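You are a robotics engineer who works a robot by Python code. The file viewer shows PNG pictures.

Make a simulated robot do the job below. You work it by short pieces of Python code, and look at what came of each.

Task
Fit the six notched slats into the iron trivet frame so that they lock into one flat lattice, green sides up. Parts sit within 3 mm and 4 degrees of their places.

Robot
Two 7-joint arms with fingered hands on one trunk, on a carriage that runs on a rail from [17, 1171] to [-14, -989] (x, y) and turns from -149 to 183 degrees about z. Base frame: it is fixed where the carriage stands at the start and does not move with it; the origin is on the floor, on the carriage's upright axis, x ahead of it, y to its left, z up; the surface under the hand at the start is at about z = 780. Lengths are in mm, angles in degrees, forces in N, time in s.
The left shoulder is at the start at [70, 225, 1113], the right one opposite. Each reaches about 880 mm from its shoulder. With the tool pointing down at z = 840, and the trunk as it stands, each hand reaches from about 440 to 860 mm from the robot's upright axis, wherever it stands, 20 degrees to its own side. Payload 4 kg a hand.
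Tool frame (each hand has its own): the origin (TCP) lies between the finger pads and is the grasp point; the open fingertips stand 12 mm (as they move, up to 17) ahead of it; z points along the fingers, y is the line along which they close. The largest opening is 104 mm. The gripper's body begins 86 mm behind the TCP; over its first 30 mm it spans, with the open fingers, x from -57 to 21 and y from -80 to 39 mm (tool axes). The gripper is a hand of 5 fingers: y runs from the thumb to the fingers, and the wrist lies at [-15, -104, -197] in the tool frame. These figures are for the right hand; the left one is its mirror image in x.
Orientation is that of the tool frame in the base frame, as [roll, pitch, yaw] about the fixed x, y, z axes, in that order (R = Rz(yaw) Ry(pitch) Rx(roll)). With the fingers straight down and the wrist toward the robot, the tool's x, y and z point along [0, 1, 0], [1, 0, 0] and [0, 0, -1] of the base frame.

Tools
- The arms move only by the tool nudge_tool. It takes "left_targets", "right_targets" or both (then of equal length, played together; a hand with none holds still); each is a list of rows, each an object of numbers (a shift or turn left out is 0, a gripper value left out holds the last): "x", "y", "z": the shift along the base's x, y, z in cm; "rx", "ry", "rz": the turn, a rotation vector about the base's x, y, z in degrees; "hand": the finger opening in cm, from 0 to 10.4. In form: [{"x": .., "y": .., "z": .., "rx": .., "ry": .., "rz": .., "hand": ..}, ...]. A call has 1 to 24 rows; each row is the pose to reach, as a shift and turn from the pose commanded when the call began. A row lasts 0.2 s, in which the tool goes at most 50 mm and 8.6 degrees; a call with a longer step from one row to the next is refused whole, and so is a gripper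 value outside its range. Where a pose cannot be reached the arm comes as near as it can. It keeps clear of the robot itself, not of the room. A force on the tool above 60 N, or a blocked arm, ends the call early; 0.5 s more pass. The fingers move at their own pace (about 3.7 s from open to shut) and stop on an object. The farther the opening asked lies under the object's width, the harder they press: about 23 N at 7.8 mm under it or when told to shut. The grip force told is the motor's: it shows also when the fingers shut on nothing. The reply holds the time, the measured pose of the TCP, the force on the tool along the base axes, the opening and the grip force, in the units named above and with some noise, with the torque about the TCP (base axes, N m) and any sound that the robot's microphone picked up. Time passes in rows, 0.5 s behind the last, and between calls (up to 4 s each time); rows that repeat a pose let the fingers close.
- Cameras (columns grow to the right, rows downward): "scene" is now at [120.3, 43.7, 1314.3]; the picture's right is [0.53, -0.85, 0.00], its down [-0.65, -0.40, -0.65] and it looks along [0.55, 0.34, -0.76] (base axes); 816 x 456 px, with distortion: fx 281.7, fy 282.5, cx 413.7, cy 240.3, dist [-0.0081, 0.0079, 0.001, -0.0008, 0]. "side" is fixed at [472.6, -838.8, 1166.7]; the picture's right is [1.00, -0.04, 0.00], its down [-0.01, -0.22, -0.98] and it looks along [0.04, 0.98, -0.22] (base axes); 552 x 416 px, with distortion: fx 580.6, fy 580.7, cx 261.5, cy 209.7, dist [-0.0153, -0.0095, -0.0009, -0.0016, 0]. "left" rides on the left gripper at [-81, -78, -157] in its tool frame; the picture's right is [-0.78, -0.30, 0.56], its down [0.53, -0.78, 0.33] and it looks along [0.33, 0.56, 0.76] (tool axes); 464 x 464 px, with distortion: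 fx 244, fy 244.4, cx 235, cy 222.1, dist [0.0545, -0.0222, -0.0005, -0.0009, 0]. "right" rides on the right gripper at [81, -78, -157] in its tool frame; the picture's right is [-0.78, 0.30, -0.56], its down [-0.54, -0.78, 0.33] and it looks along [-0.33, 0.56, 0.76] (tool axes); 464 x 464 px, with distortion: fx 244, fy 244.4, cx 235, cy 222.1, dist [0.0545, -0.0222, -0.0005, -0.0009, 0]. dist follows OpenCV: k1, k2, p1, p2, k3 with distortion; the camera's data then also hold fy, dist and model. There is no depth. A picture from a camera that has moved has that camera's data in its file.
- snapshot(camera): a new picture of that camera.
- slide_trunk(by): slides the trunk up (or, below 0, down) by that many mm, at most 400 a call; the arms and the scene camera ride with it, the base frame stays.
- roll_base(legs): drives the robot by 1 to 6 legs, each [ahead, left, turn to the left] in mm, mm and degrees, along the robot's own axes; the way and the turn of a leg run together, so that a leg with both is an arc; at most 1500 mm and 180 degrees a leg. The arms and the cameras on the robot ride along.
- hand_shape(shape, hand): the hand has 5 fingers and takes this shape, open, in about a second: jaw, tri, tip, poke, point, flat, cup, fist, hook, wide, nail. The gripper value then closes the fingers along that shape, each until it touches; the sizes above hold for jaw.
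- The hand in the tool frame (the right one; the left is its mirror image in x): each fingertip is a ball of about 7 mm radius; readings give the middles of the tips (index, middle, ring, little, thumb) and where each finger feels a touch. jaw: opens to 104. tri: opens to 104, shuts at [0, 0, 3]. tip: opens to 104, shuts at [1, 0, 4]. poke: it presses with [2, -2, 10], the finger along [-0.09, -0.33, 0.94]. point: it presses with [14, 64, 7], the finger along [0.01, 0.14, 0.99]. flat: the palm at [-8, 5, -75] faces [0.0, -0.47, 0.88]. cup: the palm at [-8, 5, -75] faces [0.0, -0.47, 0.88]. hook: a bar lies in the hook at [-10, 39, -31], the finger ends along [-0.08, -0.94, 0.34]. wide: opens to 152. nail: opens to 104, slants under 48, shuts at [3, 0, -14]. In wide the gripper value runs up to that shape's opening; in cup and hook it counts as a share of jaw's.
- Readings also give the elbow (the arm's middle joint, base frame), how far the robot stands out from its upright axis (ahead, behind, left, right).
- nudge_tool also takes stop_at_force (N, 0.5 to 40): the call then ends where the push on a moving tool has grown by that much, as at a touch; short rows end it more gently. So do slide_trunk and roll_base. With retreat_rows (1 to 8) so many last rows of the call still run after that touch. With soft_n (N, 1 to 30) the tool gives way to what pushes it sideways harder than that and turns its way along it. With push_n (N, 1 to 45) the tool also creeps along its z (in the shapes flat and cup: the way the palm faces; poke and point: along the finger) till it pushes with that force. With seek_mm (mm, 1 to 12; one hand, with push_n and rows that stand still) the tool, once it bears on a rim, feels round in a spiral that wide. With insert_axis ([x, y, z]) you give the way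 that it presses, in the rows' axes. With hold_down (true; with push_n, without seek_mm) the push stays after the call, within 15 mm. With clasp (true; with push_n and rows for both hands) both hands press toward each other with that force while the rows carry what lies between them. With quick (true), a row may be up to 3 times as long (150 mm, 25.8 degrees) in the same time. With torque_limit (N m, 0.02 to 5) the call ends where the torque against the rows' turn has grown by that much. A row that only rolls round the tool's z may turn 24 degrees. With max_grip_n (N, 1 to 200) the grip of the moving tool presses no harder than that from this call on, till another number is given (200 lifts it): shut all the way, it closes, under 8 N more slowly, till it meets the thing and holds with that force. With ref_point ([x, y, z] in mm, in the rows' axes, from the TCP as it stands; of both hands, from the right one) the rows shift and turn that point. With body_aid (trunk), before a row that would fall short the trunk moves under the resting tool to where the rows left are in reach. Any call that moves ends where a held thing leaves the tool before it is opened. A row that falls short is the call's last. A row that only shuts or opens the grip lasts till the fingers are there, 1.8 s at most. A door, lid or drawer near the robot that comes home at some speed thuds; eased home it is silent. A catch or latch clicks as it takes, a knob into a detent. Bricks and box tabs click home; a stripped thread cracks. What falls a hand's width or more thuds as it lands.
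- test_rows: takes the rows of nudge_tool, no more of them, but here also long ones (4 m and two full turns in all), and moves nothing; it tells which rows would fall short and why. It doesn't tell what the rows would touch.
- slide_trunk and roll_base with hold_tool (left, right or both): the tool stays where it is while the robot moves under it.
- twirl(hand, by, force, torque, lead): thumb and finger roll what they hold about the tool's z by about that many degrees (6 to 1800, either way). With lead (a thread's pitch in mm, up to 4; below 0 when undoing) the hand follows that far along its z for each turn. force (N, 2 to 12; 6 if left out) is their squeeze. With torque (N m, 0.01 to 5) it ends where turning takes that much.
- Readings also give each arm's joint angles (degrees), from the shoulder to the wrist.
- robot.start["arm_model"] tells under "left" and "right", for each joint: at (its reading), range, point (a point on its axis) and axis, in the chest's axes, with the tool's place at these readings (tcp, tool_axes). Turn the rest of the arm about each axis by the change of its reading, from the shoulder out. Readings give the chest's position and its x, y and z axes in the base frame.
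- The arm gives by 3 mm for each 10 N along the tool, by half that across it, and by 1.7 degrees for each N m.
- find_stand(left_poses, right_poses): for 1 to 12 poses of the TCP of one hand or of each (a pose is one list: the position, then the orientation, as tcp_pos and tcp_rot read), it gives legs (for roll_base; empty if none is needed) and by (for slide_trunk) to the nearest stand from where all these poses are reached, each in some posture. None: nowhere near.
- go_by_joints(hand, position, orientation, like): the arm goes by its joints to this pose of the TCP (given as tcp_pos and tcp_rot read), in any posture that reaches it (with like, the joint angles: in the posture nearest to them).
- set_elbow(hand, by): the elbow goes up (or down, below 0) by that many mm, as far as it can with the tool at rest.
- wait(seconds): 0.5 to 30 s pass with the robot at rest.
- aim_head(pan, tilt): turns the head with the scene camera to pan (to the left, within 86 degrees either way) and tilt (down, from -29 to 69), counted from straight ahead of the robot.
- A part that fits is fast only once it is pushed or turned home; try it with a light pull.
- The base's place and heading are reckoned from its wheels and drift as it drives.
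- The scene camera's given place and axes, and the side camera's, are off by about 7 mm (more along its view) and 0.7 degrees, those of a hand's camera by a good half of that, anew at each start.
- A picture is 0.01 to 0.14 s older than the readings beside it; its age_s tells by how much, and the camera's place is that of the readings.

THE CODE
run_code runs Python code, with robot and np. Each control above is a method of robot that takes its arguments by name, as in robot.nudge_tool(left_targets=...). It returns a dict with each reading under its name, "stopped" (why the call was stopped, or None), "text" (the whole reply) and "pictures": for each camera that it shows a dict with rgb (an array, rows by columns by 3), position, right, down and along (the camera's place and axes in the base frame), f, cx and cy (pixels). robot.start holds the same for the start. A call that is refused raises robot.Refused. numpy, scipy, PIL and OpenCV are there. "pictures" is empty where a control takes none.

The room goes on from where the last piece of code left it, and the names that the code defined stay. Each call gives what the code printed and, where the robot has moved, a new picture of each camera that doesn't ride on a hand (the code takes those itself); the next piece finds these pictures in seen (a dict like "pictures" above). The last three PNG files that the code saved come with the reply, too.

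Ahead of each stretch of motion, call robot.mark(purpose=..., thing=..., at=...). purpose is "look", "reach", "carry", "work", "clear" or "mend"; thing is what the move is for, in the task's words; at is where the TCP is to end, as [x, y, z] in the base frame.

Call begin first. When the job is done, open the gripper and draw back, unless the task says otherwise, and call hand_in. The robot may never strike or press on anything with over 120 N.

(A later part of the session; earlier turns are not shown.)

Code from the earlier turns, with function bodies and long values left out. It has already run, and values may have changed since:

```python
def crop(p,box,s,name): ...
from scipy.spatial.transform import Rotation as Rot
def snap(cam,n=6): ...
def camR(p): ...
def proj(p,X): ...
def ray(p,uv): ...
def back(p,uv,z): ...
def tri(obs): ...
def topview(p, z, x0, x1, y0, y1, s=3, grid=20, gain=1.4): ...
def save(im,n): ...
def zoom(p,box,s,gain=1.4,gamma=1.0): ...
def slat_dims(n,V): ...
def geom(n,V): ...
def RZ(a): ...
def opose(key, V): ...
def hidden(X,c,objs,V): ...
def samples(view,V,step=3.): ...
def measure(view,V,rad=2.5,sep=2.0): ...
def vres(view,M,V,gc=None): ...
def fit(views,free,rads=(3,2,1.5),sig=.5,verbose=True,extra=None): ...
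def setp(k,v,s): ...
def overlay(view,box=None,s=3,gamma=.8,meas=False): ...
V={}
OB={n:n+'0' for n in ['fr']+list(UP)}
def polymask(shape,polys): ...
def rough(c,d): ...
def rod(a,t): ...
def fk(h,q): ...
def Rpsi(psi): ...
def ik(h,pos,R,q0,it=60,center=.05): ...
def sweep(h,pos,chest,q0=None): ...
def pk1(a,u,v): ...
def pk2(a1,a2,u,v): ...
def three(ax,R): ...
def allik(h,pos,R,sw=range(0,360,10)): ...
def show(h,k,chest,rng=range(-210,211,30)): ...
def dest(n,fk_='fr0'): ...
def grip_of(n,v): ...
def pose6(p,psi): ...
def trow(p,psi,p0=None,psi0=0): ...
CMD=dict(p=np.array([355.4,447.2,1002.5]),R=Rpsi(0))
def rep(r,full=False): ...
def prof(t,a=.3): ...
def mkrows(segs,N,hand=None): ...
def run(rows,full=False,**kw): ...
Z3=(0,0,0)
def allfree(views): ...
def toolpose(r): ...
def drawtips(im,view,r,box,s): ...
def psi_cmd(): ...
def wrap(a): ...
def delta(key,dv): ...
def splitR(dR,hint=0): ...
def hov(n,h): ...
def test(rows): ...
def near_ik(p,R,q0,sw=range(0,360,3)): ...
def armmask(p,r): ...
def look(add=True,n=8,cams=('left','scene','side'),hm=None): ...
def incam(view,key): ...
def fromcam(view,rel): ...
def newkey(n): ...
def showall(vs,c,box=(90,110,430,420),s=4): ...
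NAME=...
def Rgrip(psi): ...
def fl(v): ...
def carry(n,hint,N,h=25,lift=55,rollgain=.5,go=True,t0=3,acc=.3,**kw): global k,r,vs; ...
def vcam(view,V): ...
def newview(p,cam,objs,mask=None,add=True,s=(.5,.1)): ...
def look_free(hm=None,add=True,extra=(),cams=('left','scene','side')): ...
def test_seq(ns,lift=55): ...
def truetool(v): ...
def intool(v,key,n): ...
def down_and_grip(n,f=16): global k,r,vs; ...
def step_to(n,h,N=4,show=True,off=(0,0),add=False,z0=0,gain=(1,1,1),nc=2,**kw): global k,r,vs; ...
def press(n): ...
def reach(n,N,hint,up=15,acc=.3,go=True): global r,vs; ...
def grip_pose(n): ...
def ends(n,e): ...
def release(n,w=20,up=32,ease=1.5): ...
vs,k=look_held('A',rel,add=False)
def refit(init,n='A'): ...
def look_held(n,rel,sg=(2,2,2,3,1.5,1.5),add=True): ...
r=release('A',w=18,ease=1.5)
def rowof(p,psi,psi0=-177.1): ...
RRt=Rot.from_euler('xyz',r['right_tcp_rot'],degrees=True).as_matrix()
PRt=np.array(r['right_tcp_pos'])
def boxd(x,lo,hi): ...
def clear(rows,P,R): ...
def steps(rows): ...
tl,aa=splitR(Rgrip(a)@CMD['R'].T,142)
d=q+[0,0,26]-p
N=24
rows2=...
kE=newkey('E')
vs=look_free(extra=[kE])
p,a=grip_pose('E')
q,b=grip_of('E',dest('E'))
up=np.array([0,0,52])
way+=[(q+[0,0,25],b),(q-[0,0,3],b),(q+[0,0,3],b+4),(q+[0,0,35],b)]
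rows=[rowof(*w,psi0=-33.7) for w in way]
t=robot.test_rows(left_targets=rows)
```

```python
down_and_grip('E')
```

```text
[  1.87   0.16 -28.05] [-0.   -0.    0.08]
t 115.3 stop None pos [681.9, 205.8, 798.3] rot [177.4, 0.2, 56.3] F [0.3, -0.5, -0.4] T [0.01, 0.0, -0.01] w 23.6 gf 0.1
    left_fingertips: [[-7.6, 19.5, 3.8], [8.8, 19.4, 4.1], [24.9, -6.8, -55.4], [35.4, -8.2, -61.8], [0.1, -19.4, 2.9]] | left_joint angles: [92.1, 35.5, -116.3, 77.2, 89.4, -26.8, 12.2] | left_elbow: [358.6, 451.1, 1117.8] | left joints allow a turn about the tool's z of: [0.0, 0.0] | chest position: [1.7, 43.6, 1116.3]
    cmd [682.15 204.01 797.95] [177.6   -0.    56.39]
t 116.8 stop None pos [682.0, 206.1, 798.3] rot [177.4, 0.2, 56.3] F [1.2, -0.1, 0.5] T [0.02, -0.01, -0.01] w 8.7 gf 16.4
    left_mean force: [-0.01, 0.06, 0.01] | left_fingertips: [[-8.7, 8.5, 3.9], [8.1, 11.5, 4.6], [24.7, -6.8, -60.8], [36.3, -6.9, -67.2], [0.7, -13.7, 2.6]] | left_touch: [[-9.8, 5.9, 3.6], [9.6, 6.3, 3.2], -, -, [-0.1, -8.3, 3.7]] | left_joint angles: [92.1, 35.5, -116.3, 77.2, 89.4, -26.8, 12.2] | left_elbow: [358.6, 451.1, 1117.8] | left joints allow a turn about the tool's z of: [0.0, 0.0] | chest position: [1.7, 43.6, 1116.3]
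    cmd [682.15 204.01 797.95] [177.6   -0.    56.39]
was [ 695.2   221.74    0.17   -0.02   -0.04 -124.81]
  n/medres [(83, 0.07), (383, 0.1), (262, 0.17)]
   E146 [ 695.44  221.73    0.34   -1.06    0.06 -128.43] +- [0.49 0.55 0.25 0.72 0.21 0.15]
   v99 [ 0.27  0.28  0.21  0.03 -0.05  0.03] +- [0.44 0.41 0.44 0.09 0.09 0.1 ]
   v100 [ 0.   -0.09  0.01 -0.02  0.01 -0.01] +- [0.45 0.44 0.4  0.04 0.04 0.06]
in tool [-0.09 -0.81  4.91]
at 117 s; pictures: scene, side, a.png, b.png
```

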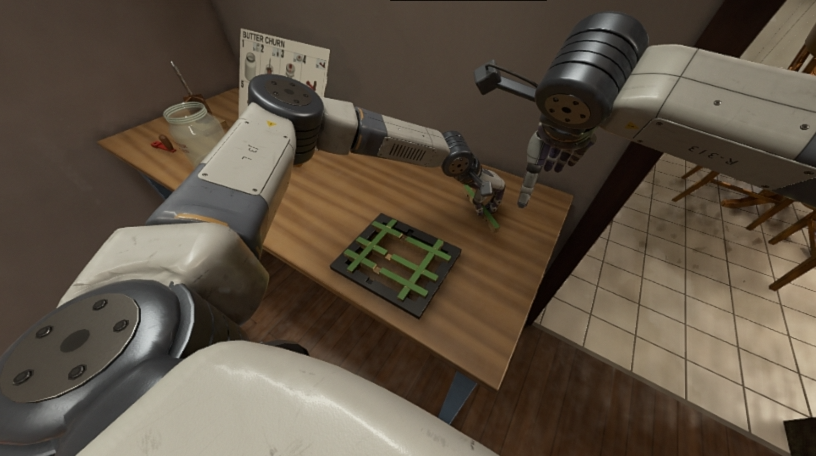

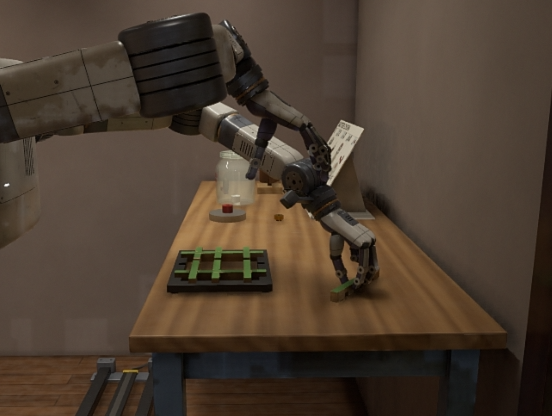

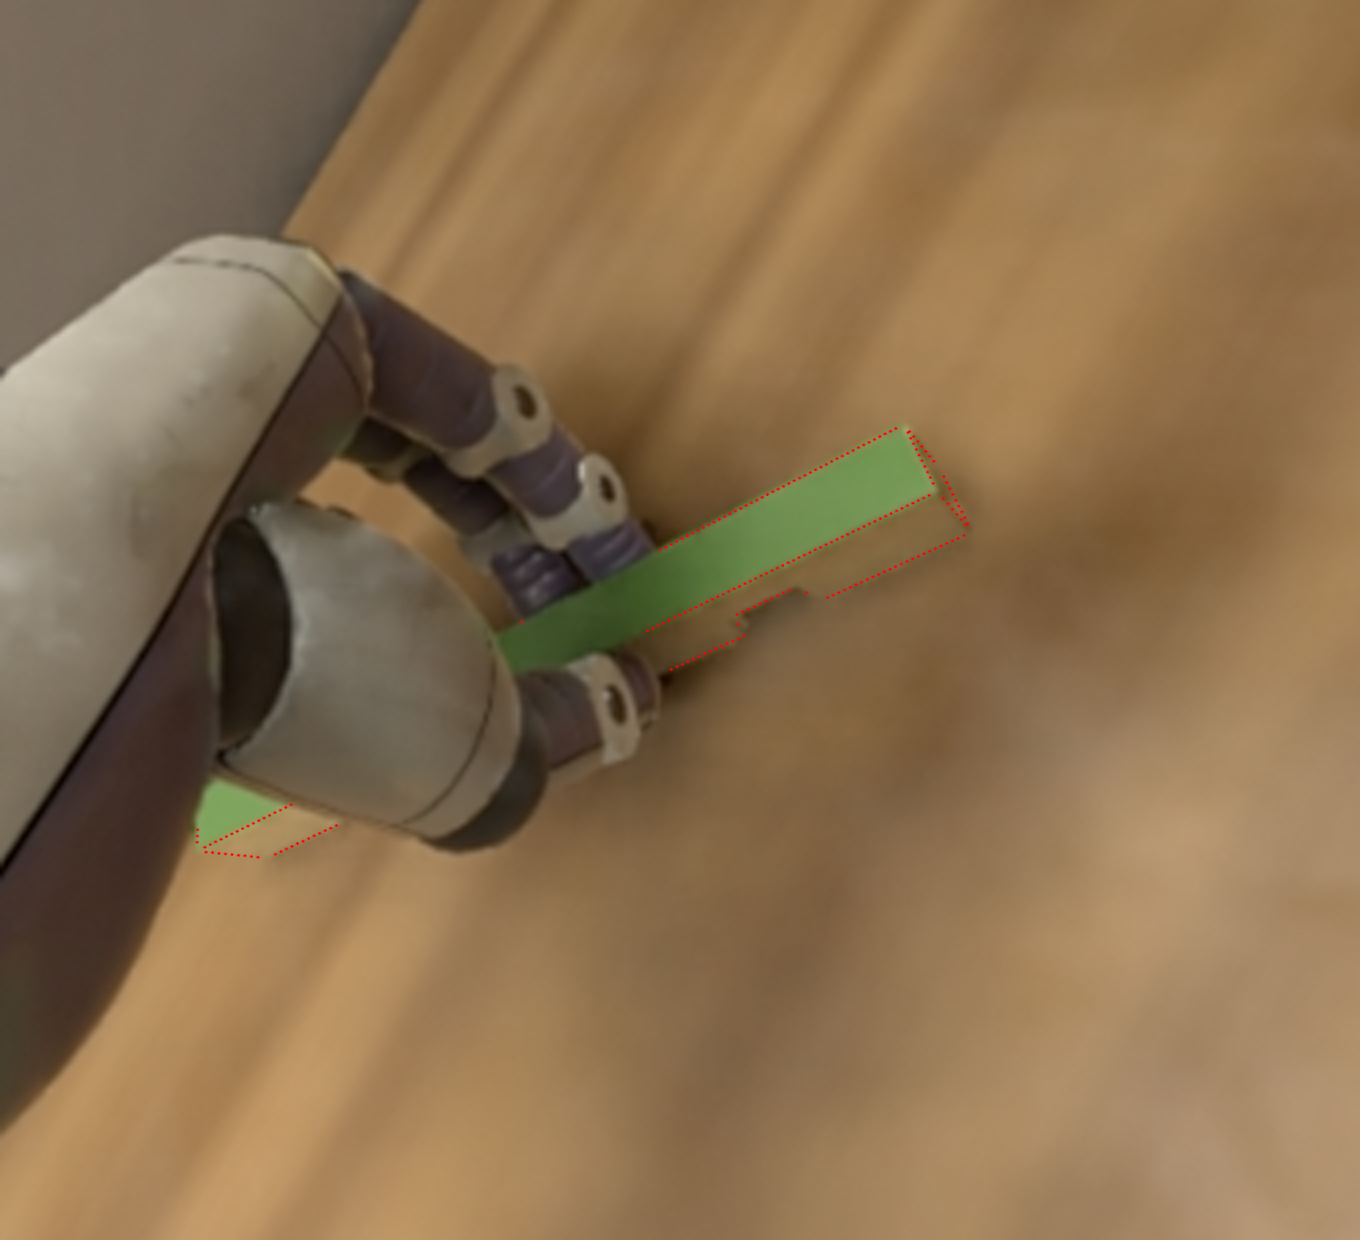

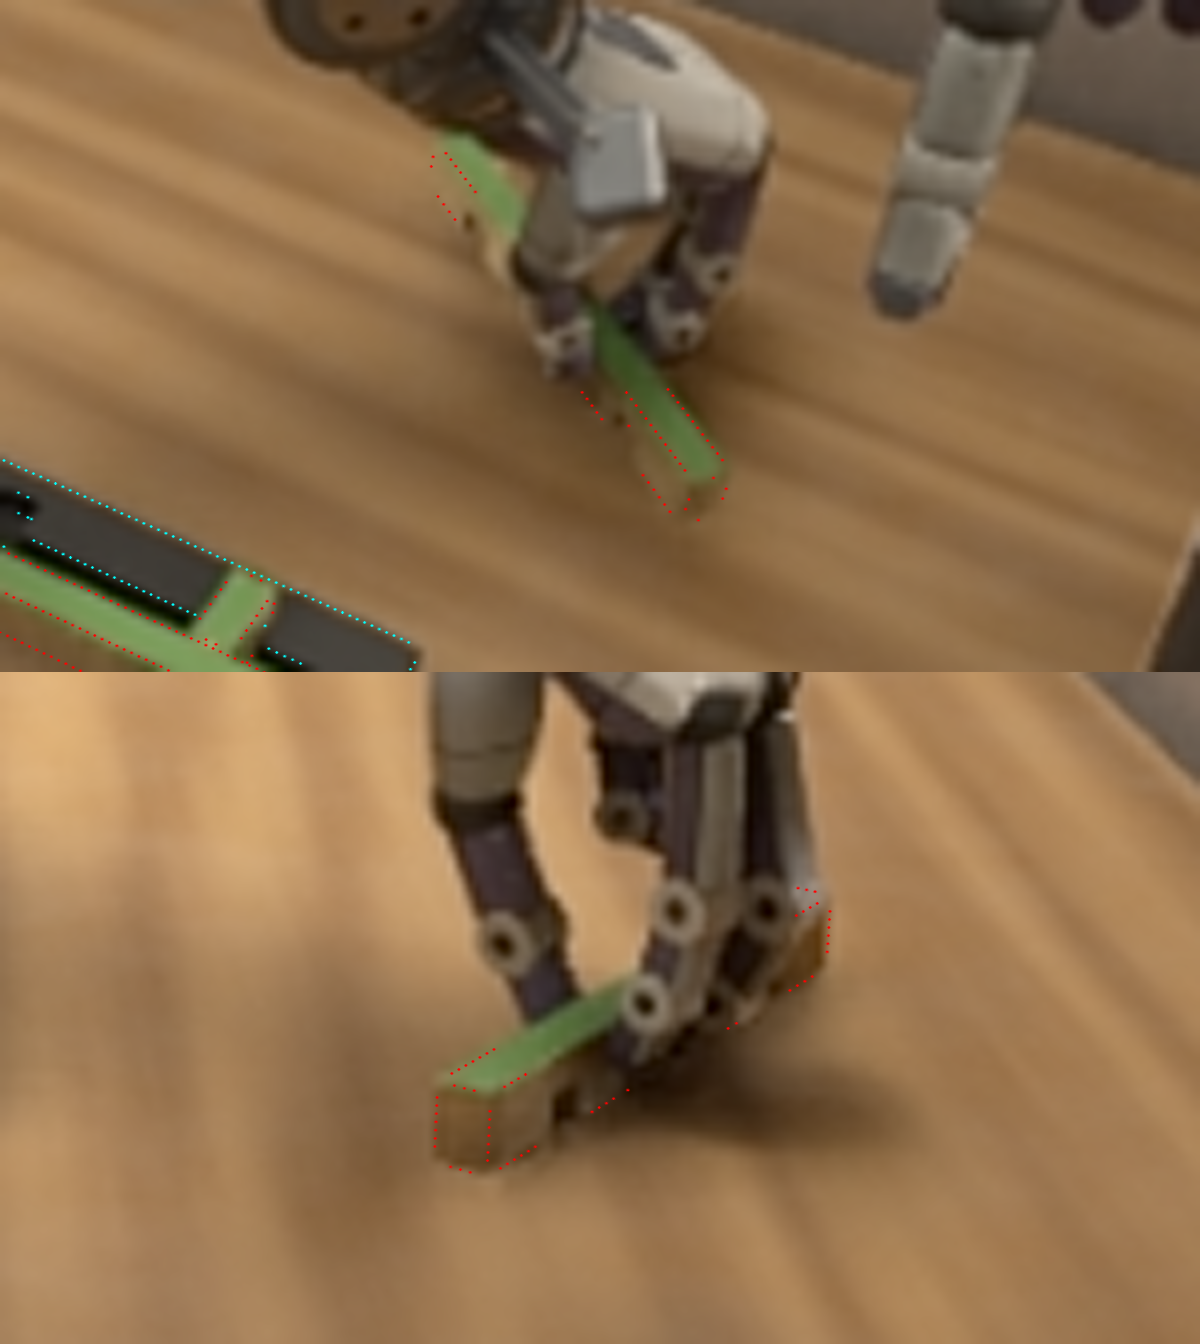

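```python
n='E';h=26;lift=52;N=24
rel=incam(vs[0],k);tgt=hov(n,h);tgt[3]=V[k][3]*.5
d,dR=delta(k,tgt);tl,a=splitR(dR,128);print(d,tl,a)
rows=mkrows([([0,0,lift],Z3,0,5),(Z3,tl,3,10),([0,d[1],0],Z3,2,14),([d[0],0,0],Z3,5,N-2),(Z3,(0,0,a),2,N-2,.2),([0,0,d[2]-lift],Z3,N-5,N)],N)
print(steps(rows));print(clear(rows,CMD['p'],CMD['R']).min(0))
ok=test(rows)
l=rows[-1]
ok2=test(rows[1::2]+[dict(l,z=l['z']-2.9),dict(l,rz=l['rz']+3),dict(l,z=l['z']-2.9,rz=l['rz']+3),dict(l,z=l['z']-2.9,rz=l['rz']+6),dict(l,z=l['z']-2.9,rz=l['rz']+10)])
```

```text
[-230.08  130.92   34.41] [-0.37 -0.38  0.  ] 128.42658979526271
(np.float64(24.336944364484218), np.float64(8.02742814418167))
[ 53.  93. 142. 540. 183. 957. 446. 220. 996.]
every row is in reach
every row is in reach
at 117 s; pictures: scene, side
```

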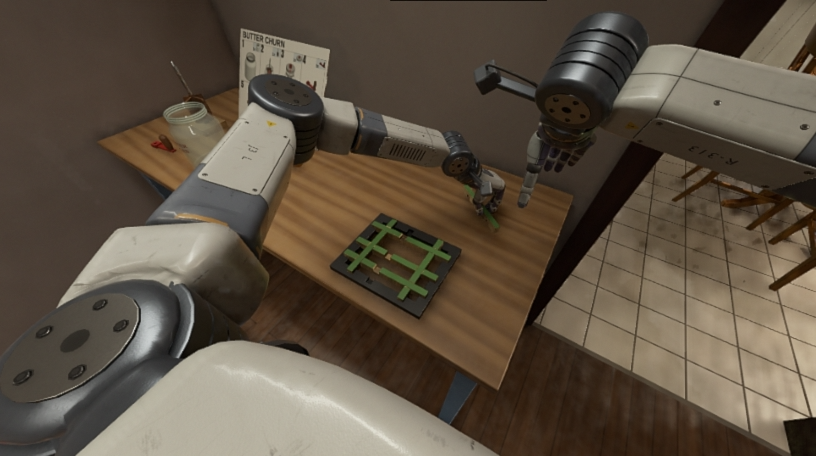

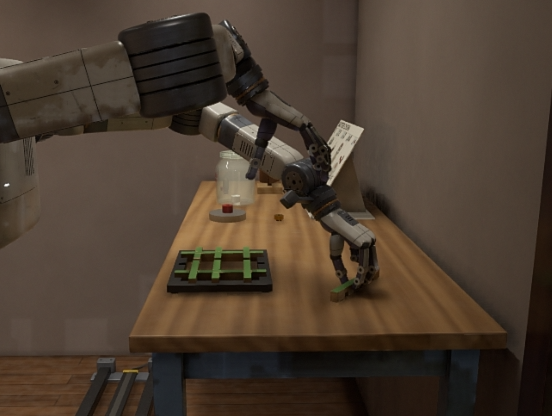

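```python
h=28;tgt=hov(n,h);tgt[3]=V[k][3]*.5
d,dR=delta(k,tgt);tl,a=splitR(dR,128)
rows=mkrows([([0,0,lift],Z3,0,5),(Z3,tl,3,10),([0,d[1],0],Z3,1,14),([d[0],0,0],Z3,5,N-2),(Z3,(0,0,a),2,N-2,.2),([0,0,d[2]-lift],Z3,N-5,N)],N)
if test(rows):
    robot.mark(purpose='carry',thing=NAME[n],at=fl(CMD['p']+d-[0,0,h]))
    r=run(rows)
    vs,k=look_held(n,rel);e=V[k]-hov(n,0);e[5]=wrap(e[5]);print('err',e);showall(vs,CMD['p']);ends(n,e)
```

```text
every row is in reach
t 122.0 stop None pos [450.9, 335.5, 835.4] rot [176.9, 0.0, -175.0] F [1.4, 0.3, -0.6] T [0.01, 0.0, 0.0] w 8.6 gf 15.7
    left_fingertips: [[-8.7, 8.5, 3.9], [8.1, 11.5, 4.6], [25.4, -5.2, -65.4], [36.8, -5.5, -71.7], [-0.4, -13.5, 3.2]] | left_touch: [[-8.8, 5.1, 4.6], [8.4, 6.0, 3.1], -, -, [0.4, -9.2, 3.1]] | left_joint angles: [98.3, 44.2, -116.2, 115.1, 76.6, -107.9, 165.3] | left_elbow: [326.7, 494.1, 1139.8] | left joints allow a turn about the tool's z of: [320.0, -10.0] | chest position: [0.8, 45.2, 1113.0]
    cmd [452.42 335.01 835.34] [ 177.07    0.1  -175.18]
pred [431.06 334.43  37.13  -0.46   0.19   0.09]
  n/medres [(816, 0.09), (279, 0.09), (212, 0.14)]
   E147 [431.83 334.08  36.29   1.53  -1.05   1.04] +- [0.18 0.25 0.25 0.54 0.19 0.12]
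   v101 [ 0.73  0.34  1.55  0.   -0.08 -0.12] +- [0.23 0.21 0.11 0.05 0.05 0.04]
   placed B [-0.1   0.2   0.14  0.04  0.03 -0.01]
   placed F [-0.21  0.18  0.14  0.06 -0.08 -0.02]
   placed C [ 0.23  0.1   0.1  -0.16  0.02  0.03]
   placed D [-0.07 -0.13  0.28  0.22 -0.01 -0.02]
   placed A [-0.24 -0.26  0.22  0.2   0.01 -0.01]
err [ 1.26 -0.27 27.57  1.53 -1.05  1.04]
end side errors -1.9 1.37 along 1.26 end heights 25.9 29.2
at 122 s; pictures: scene, side, a.png, b.png
```

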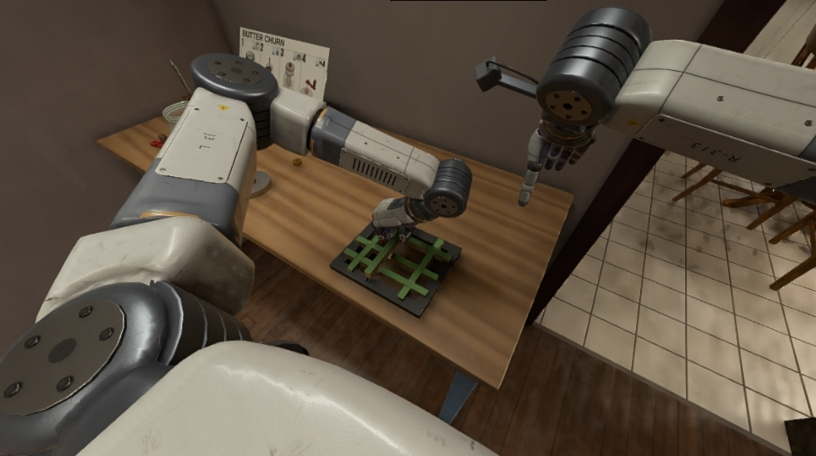

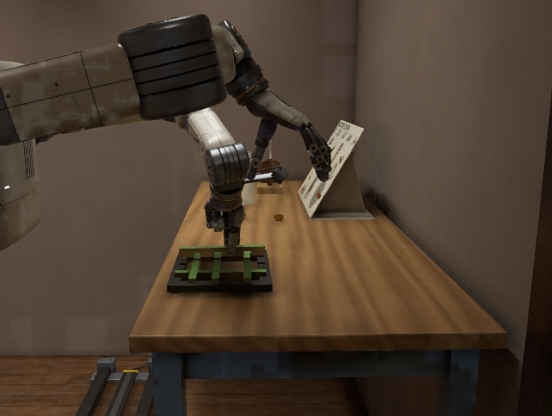

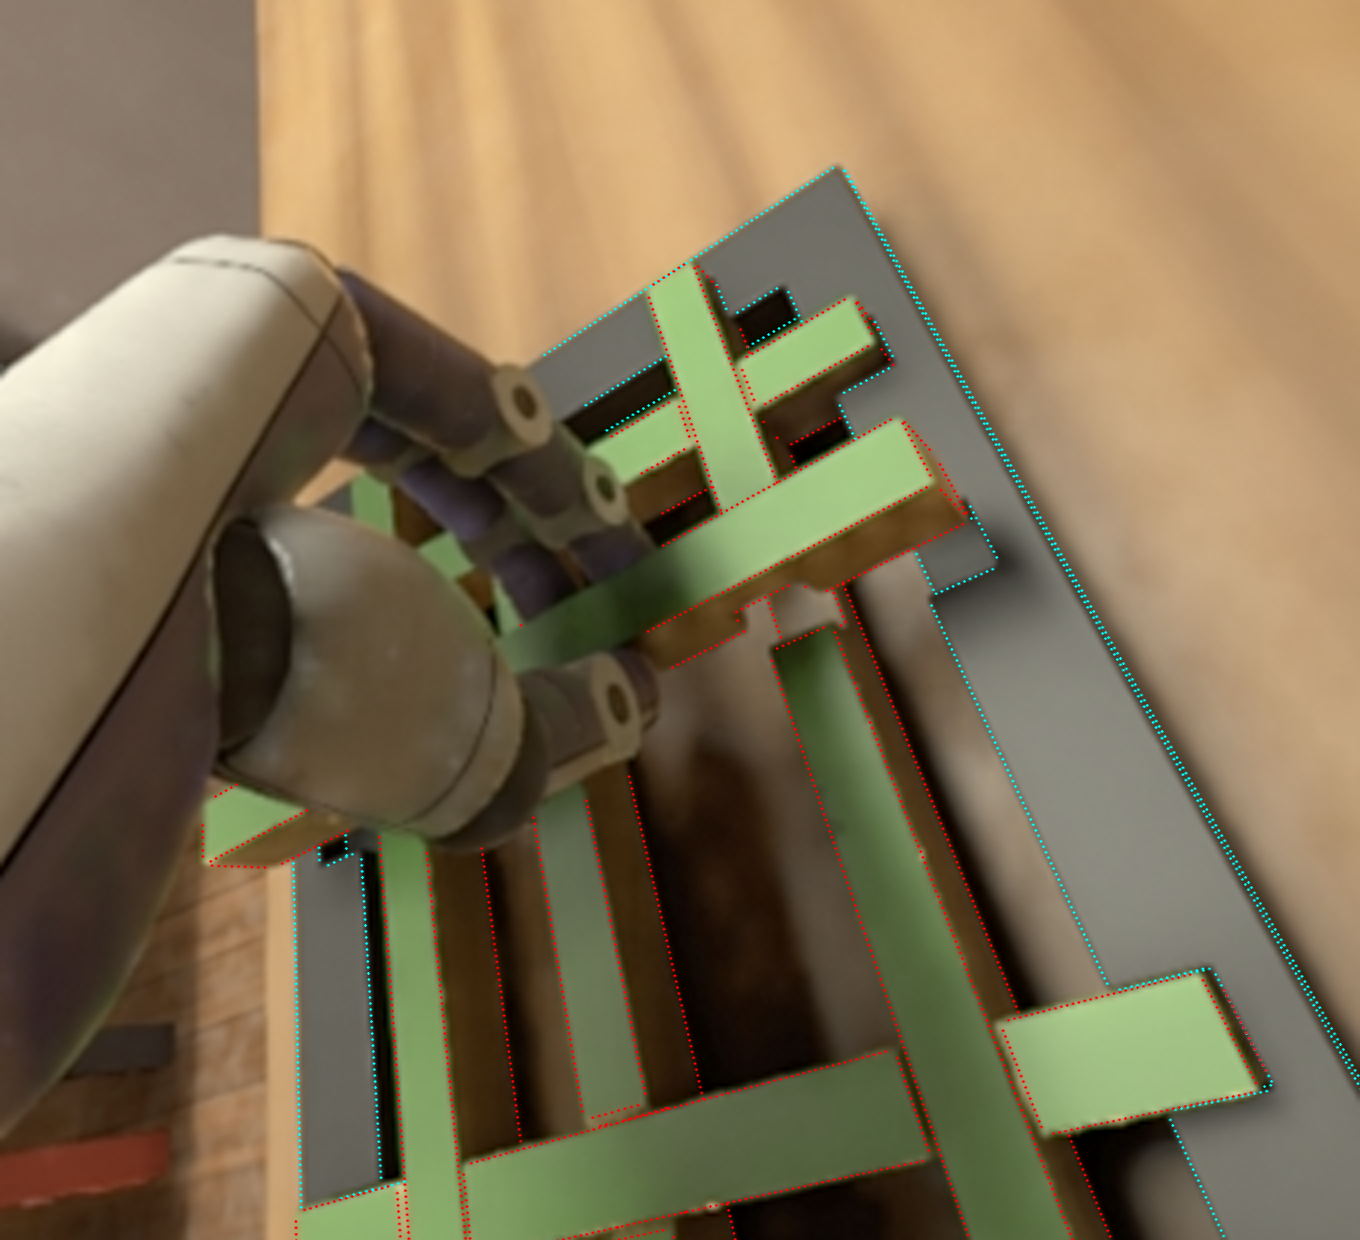

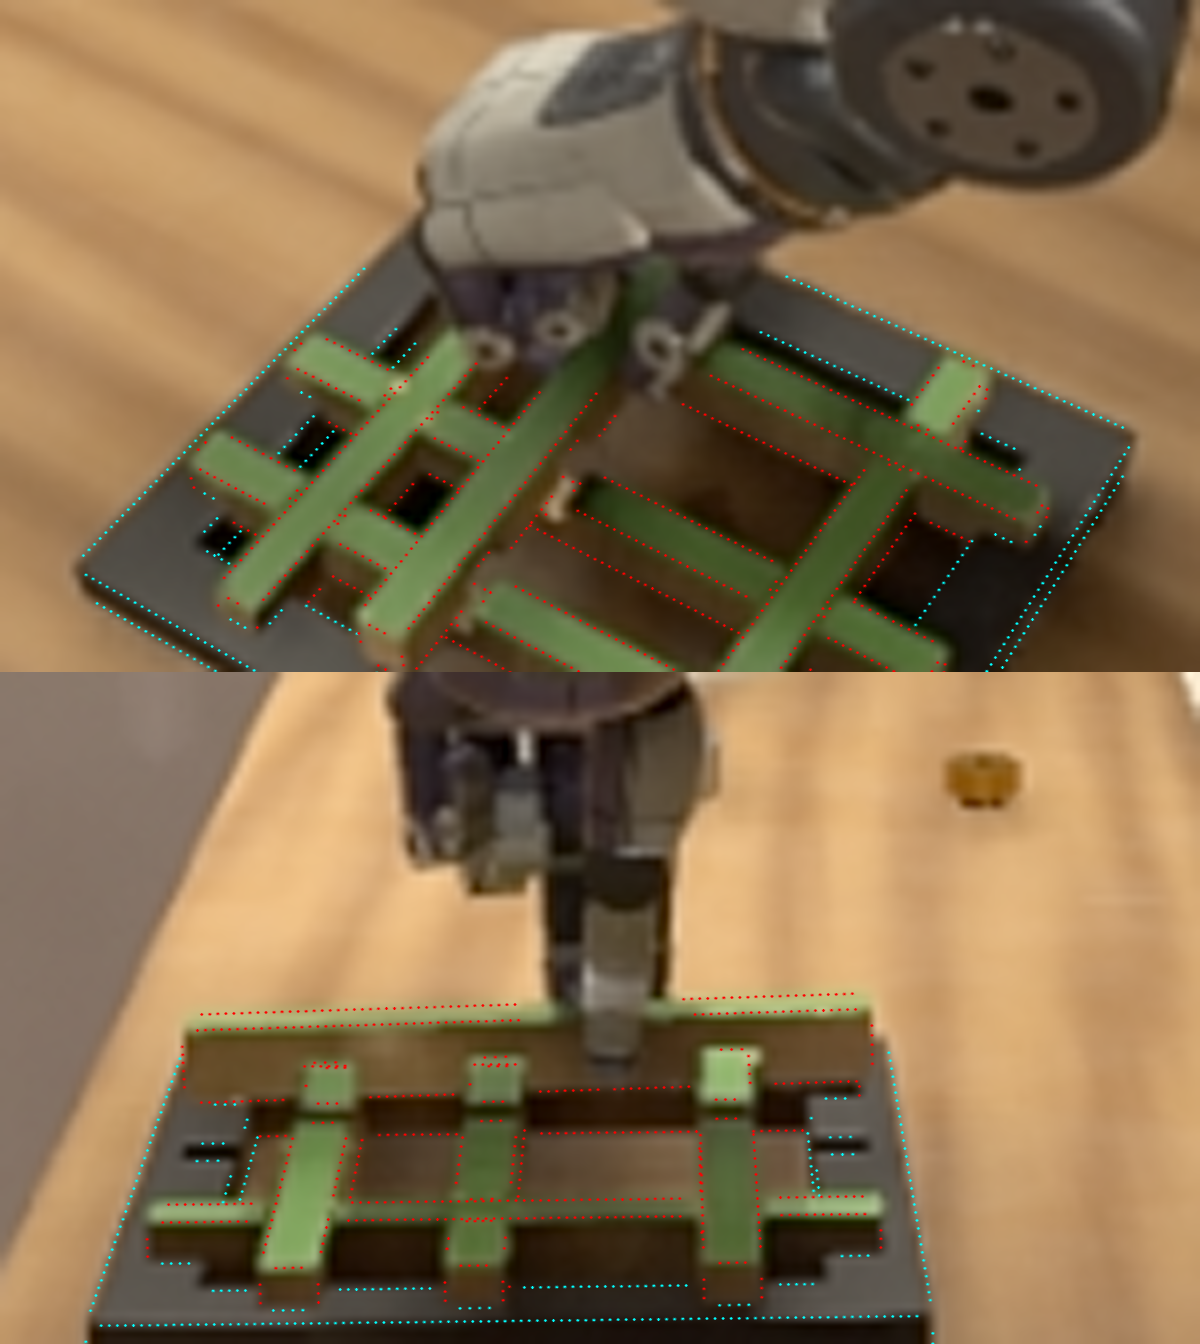

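```python
e=step_to('E',13.0,5,gain=(.6,1,1),z0=1,stop_at_force=3); ends('E',e)
```

```text
move [ -0.93   0.15 -14.98] [-0.92  1.04 -1.05]
t 123.5 stop None pos [451.4, 336.2, 819.5] rot [177.9, -0.9, -176.4] F [-0.9, 0.6, -1.0] T [0.02, 0.01, -0.01] w 8.1 gf 16.3
    left_fingertips: [[-8.7, 8.5, 3.9], [7.6, 11.2, 3.9], [25.6, -3.4, -66.2], [36.8, -5.5, -71.7], [-0.4, -13.5, 3.2]] | left_touch: [[-8.5, 5.1, 4.5], [7.7, 6.2, 2.2], -, -, [-1.0, -9.1, 2.6]] | left_joint angles: [96.8, 44.5, -116.6, 114.5, 75.1, -105.9, 163.7] | left_elbow: [326.6, 493.2, 1132.6] | left joints allow a turn about the tool's z of: [130.0, -10.0] | chest position: [0.8, 45.1, 1113.0]
    cmd [452.01 335.67 818.92] [ 177.92   -1.01 -176.24]
pred [431.09 333.6   23.39   0.54  -0.22  -0.22]
  n/medres [(821, 0.09), (278, 0.1), (186, 0.14)]
   E153 [431.71 334.55  21.38   0.05   0.05  -0.18] +- [0.18 0.23 0.29 0.56 0.2  0.12]
   v103 [ 0.73 -0.18  1.44  0.02 -0.06 -0.07] +- [0.21 0.19 0.09 0.05 0.05 0.04]
   placed B [-0.13  0.18  0.15  0.1   0.02 -0.  ]
   placed F [-0.3   0.18  0.11  0.12 -0.07 -0.07]
   placed C [ 0.19  0.13  0.16 -0.18  0.02  0.06]
   placed D [-0.33 -0.14  0.4   0.31  0.01 -0.06]
   placed A [-0.22 -0.48  0.14  0.2  -0.03 -0.02]
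err [ 1.13  0.2  12.66  0.05  0.05 -0.18]
end side errors 0.48 -0.08 along 1.13 end heights 12.7 12.6
at 124 s; pictures: scene, side, a.png, b.png
```

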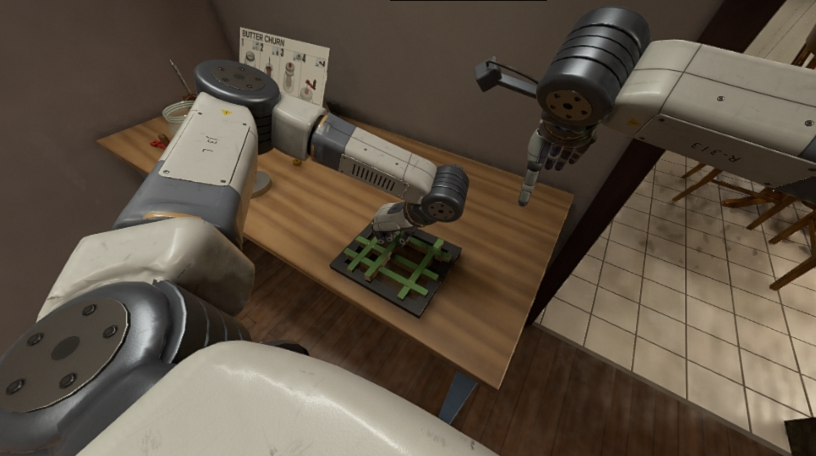

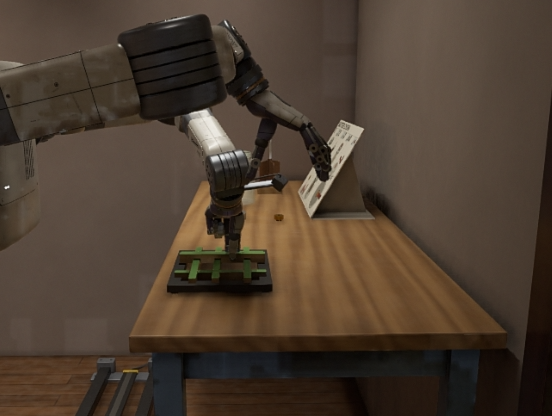

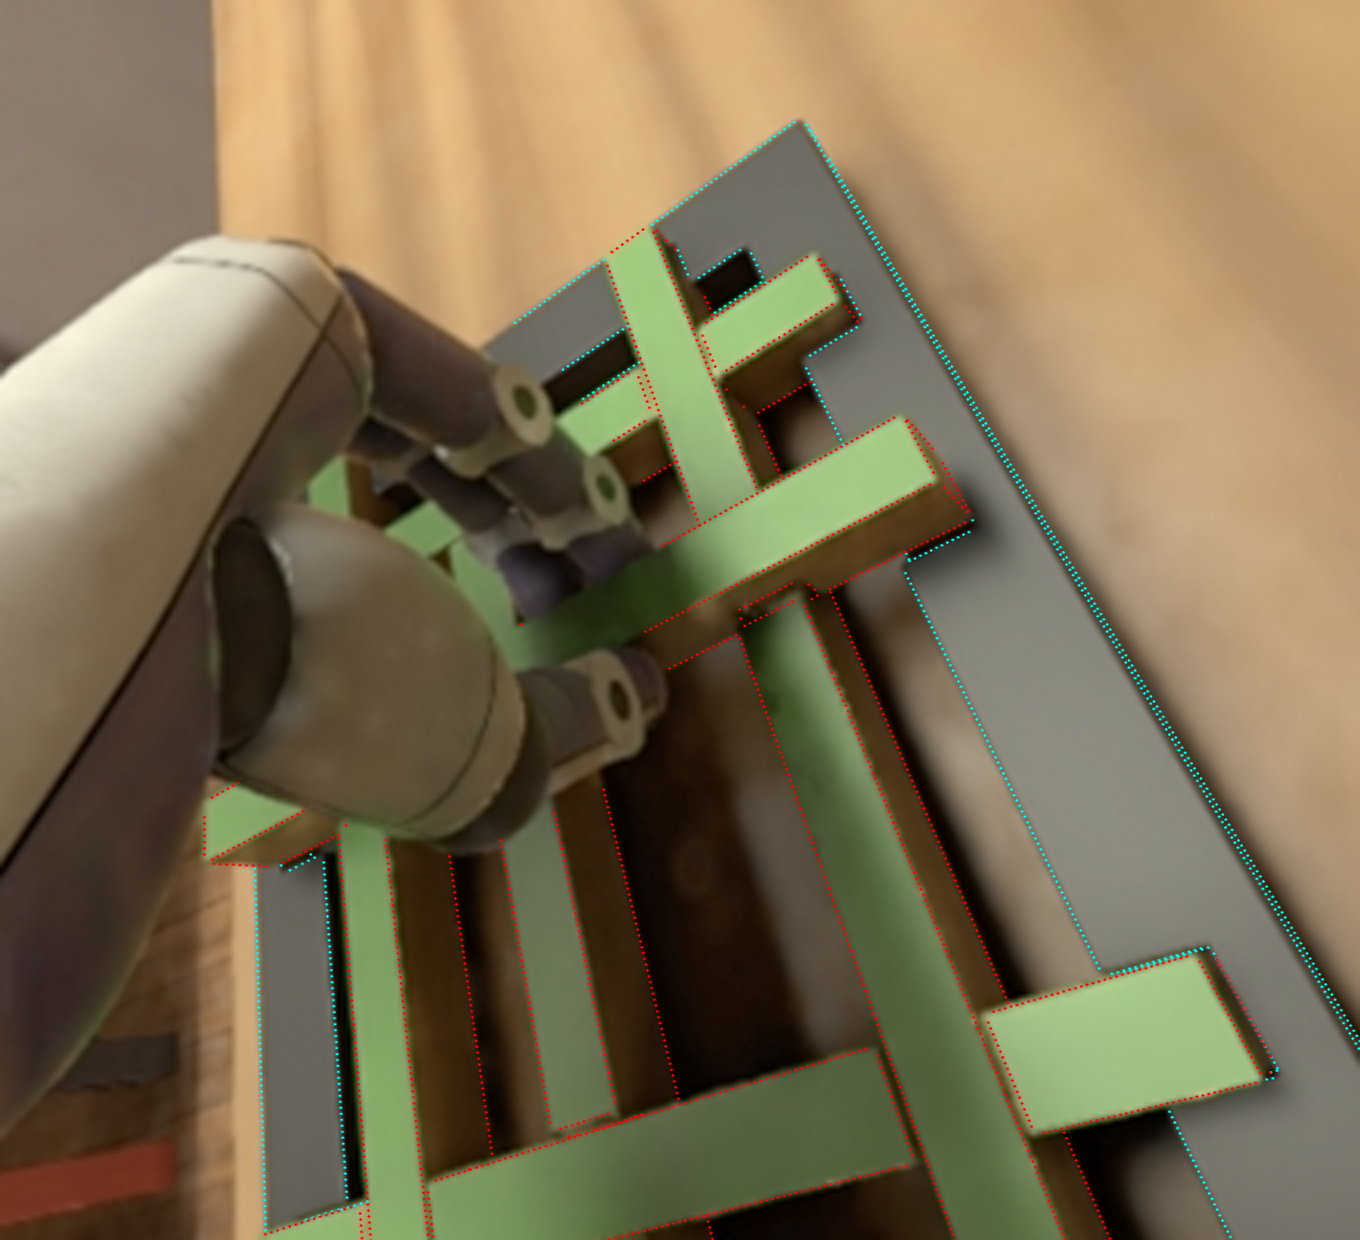

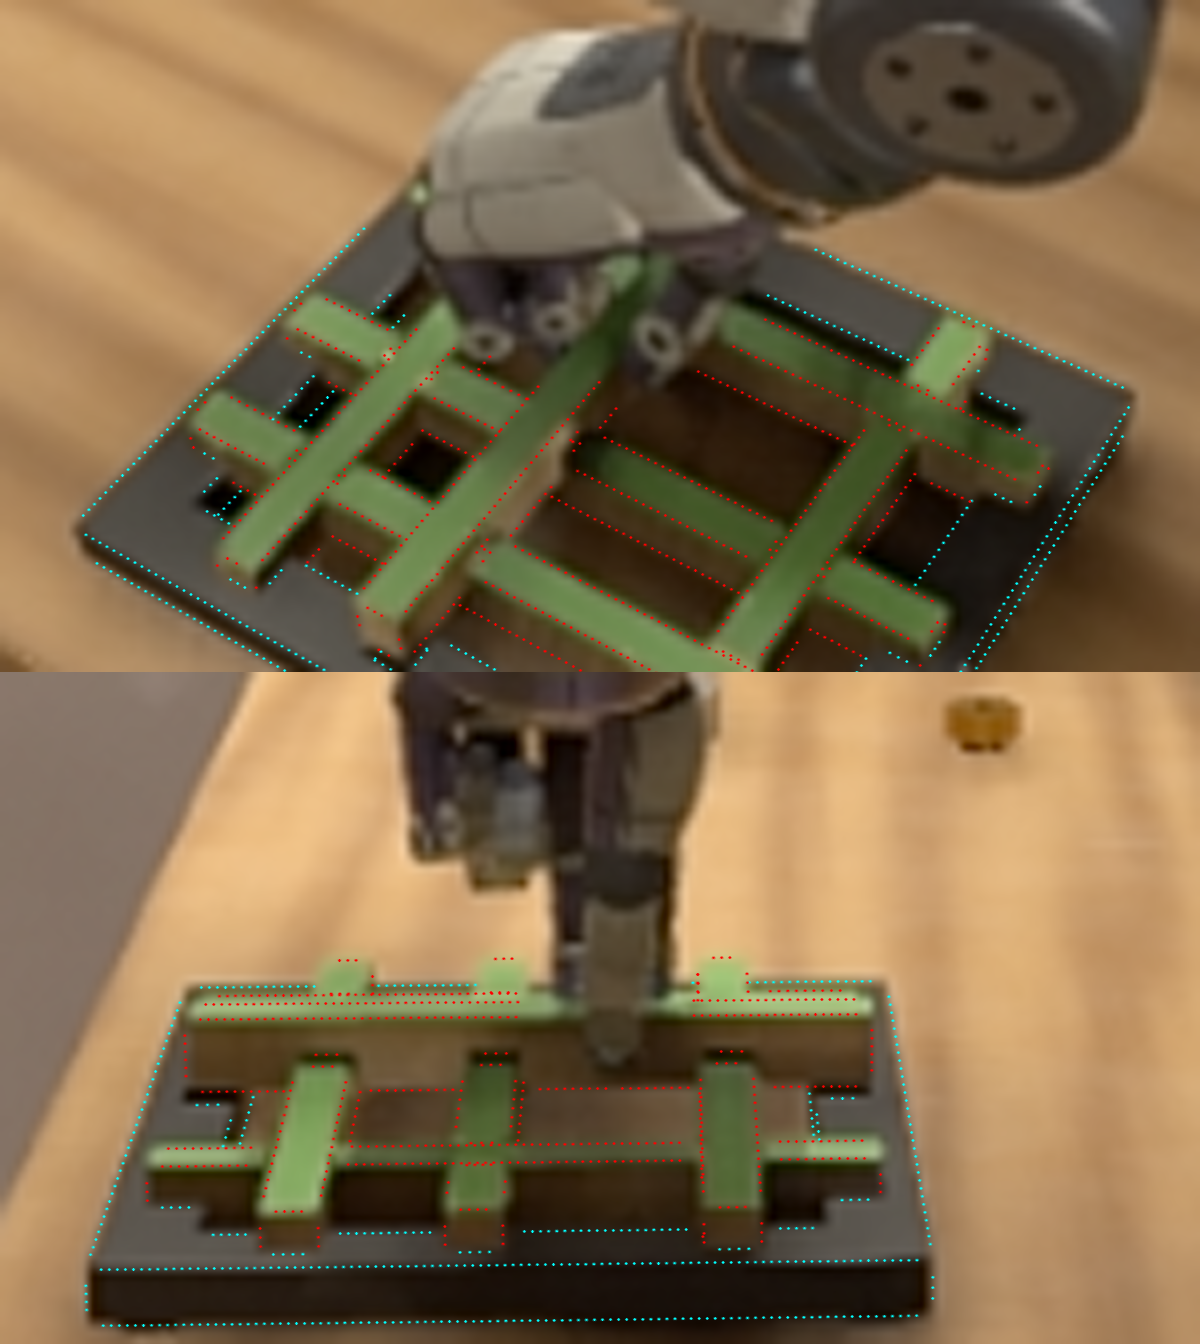

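```python
e=step_to('E',10.5,3,off=(0,0.05),gain=(0,0,.5),stop_at_force=3); ends('E',e)
```

```text
move [-1.13 -0.12 -2.16] [0.   0.   0.09]
t 124.5 stop None pos [450.5, 336.2, 818.2] rot [177.9, -0.8, -176.4] F [0.6, -0.3, -0.3] T [0.0, 0.01, 0.0] w 8.2 gf 16.3
    left_fingertips: [[-8.7, 8.5, 3.9], [8.3, 9.5, 3.7], [25.6, -3.4, -66.2], [36.8, -5.5, -71.7], [-1.1, -13.5, 2.4]] | left_touch: [[-9.0, 5.3, 3.6], [8.1, 5.9, 3.1], -, -, [-1.4, -9.5, 3.0]] | left_joint angles: [96.5, 44.5, -116.7, 114.7, 74.9, -105.8, 164.0] | left_elbow: [320.9, 494.9, 1133.7] | left joints allow a turn about the tool's z of: [130.0, -10.0] | chest position: [0.7, 45.1, 1113.0]
    cmd [451.53 335.42 817.  ] [ 177.92   -1.01 -176.15]
pred [429.99 334.59  19.97   0.1    0.06  -0.12]
  n/medres [(766, 0.08), (278, 0.09), (181, 0.15)]
   E159 [430.54 333.99  19.33   0.3   -0.21   0.43] +- [0.19 0.28 0.31 0.7  0.2  0.13]
   v105 [ 0.66  0.27  0.25  0.04 -0.07 -0.04] +- [0.21 0.2  0.09 0.05 0.05 0.04]
   placed B [-0.11  0.09  0.12  0.06  0.02 -0.01]
   placed F [-0.32  0.21  0.11  0.09 -0.06 -0.08]
   placed C [ 0.21  0.12  0.1  -0.14  0.    0.05]
   placed D [-0.37 -0.18  0.38  0.34  0.01 -0.09]
   placed A [-0.23 -0.65  0.17  0.15 -0.03 -0.01]
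err [-0.04 -0.35 10.6   0.3  -0.21  0.43]
end side errors -1.02 0.32 along -0.04 end heights 10.3 10.9
at 125 s; pictures: scene, side, a.png, b.png
```

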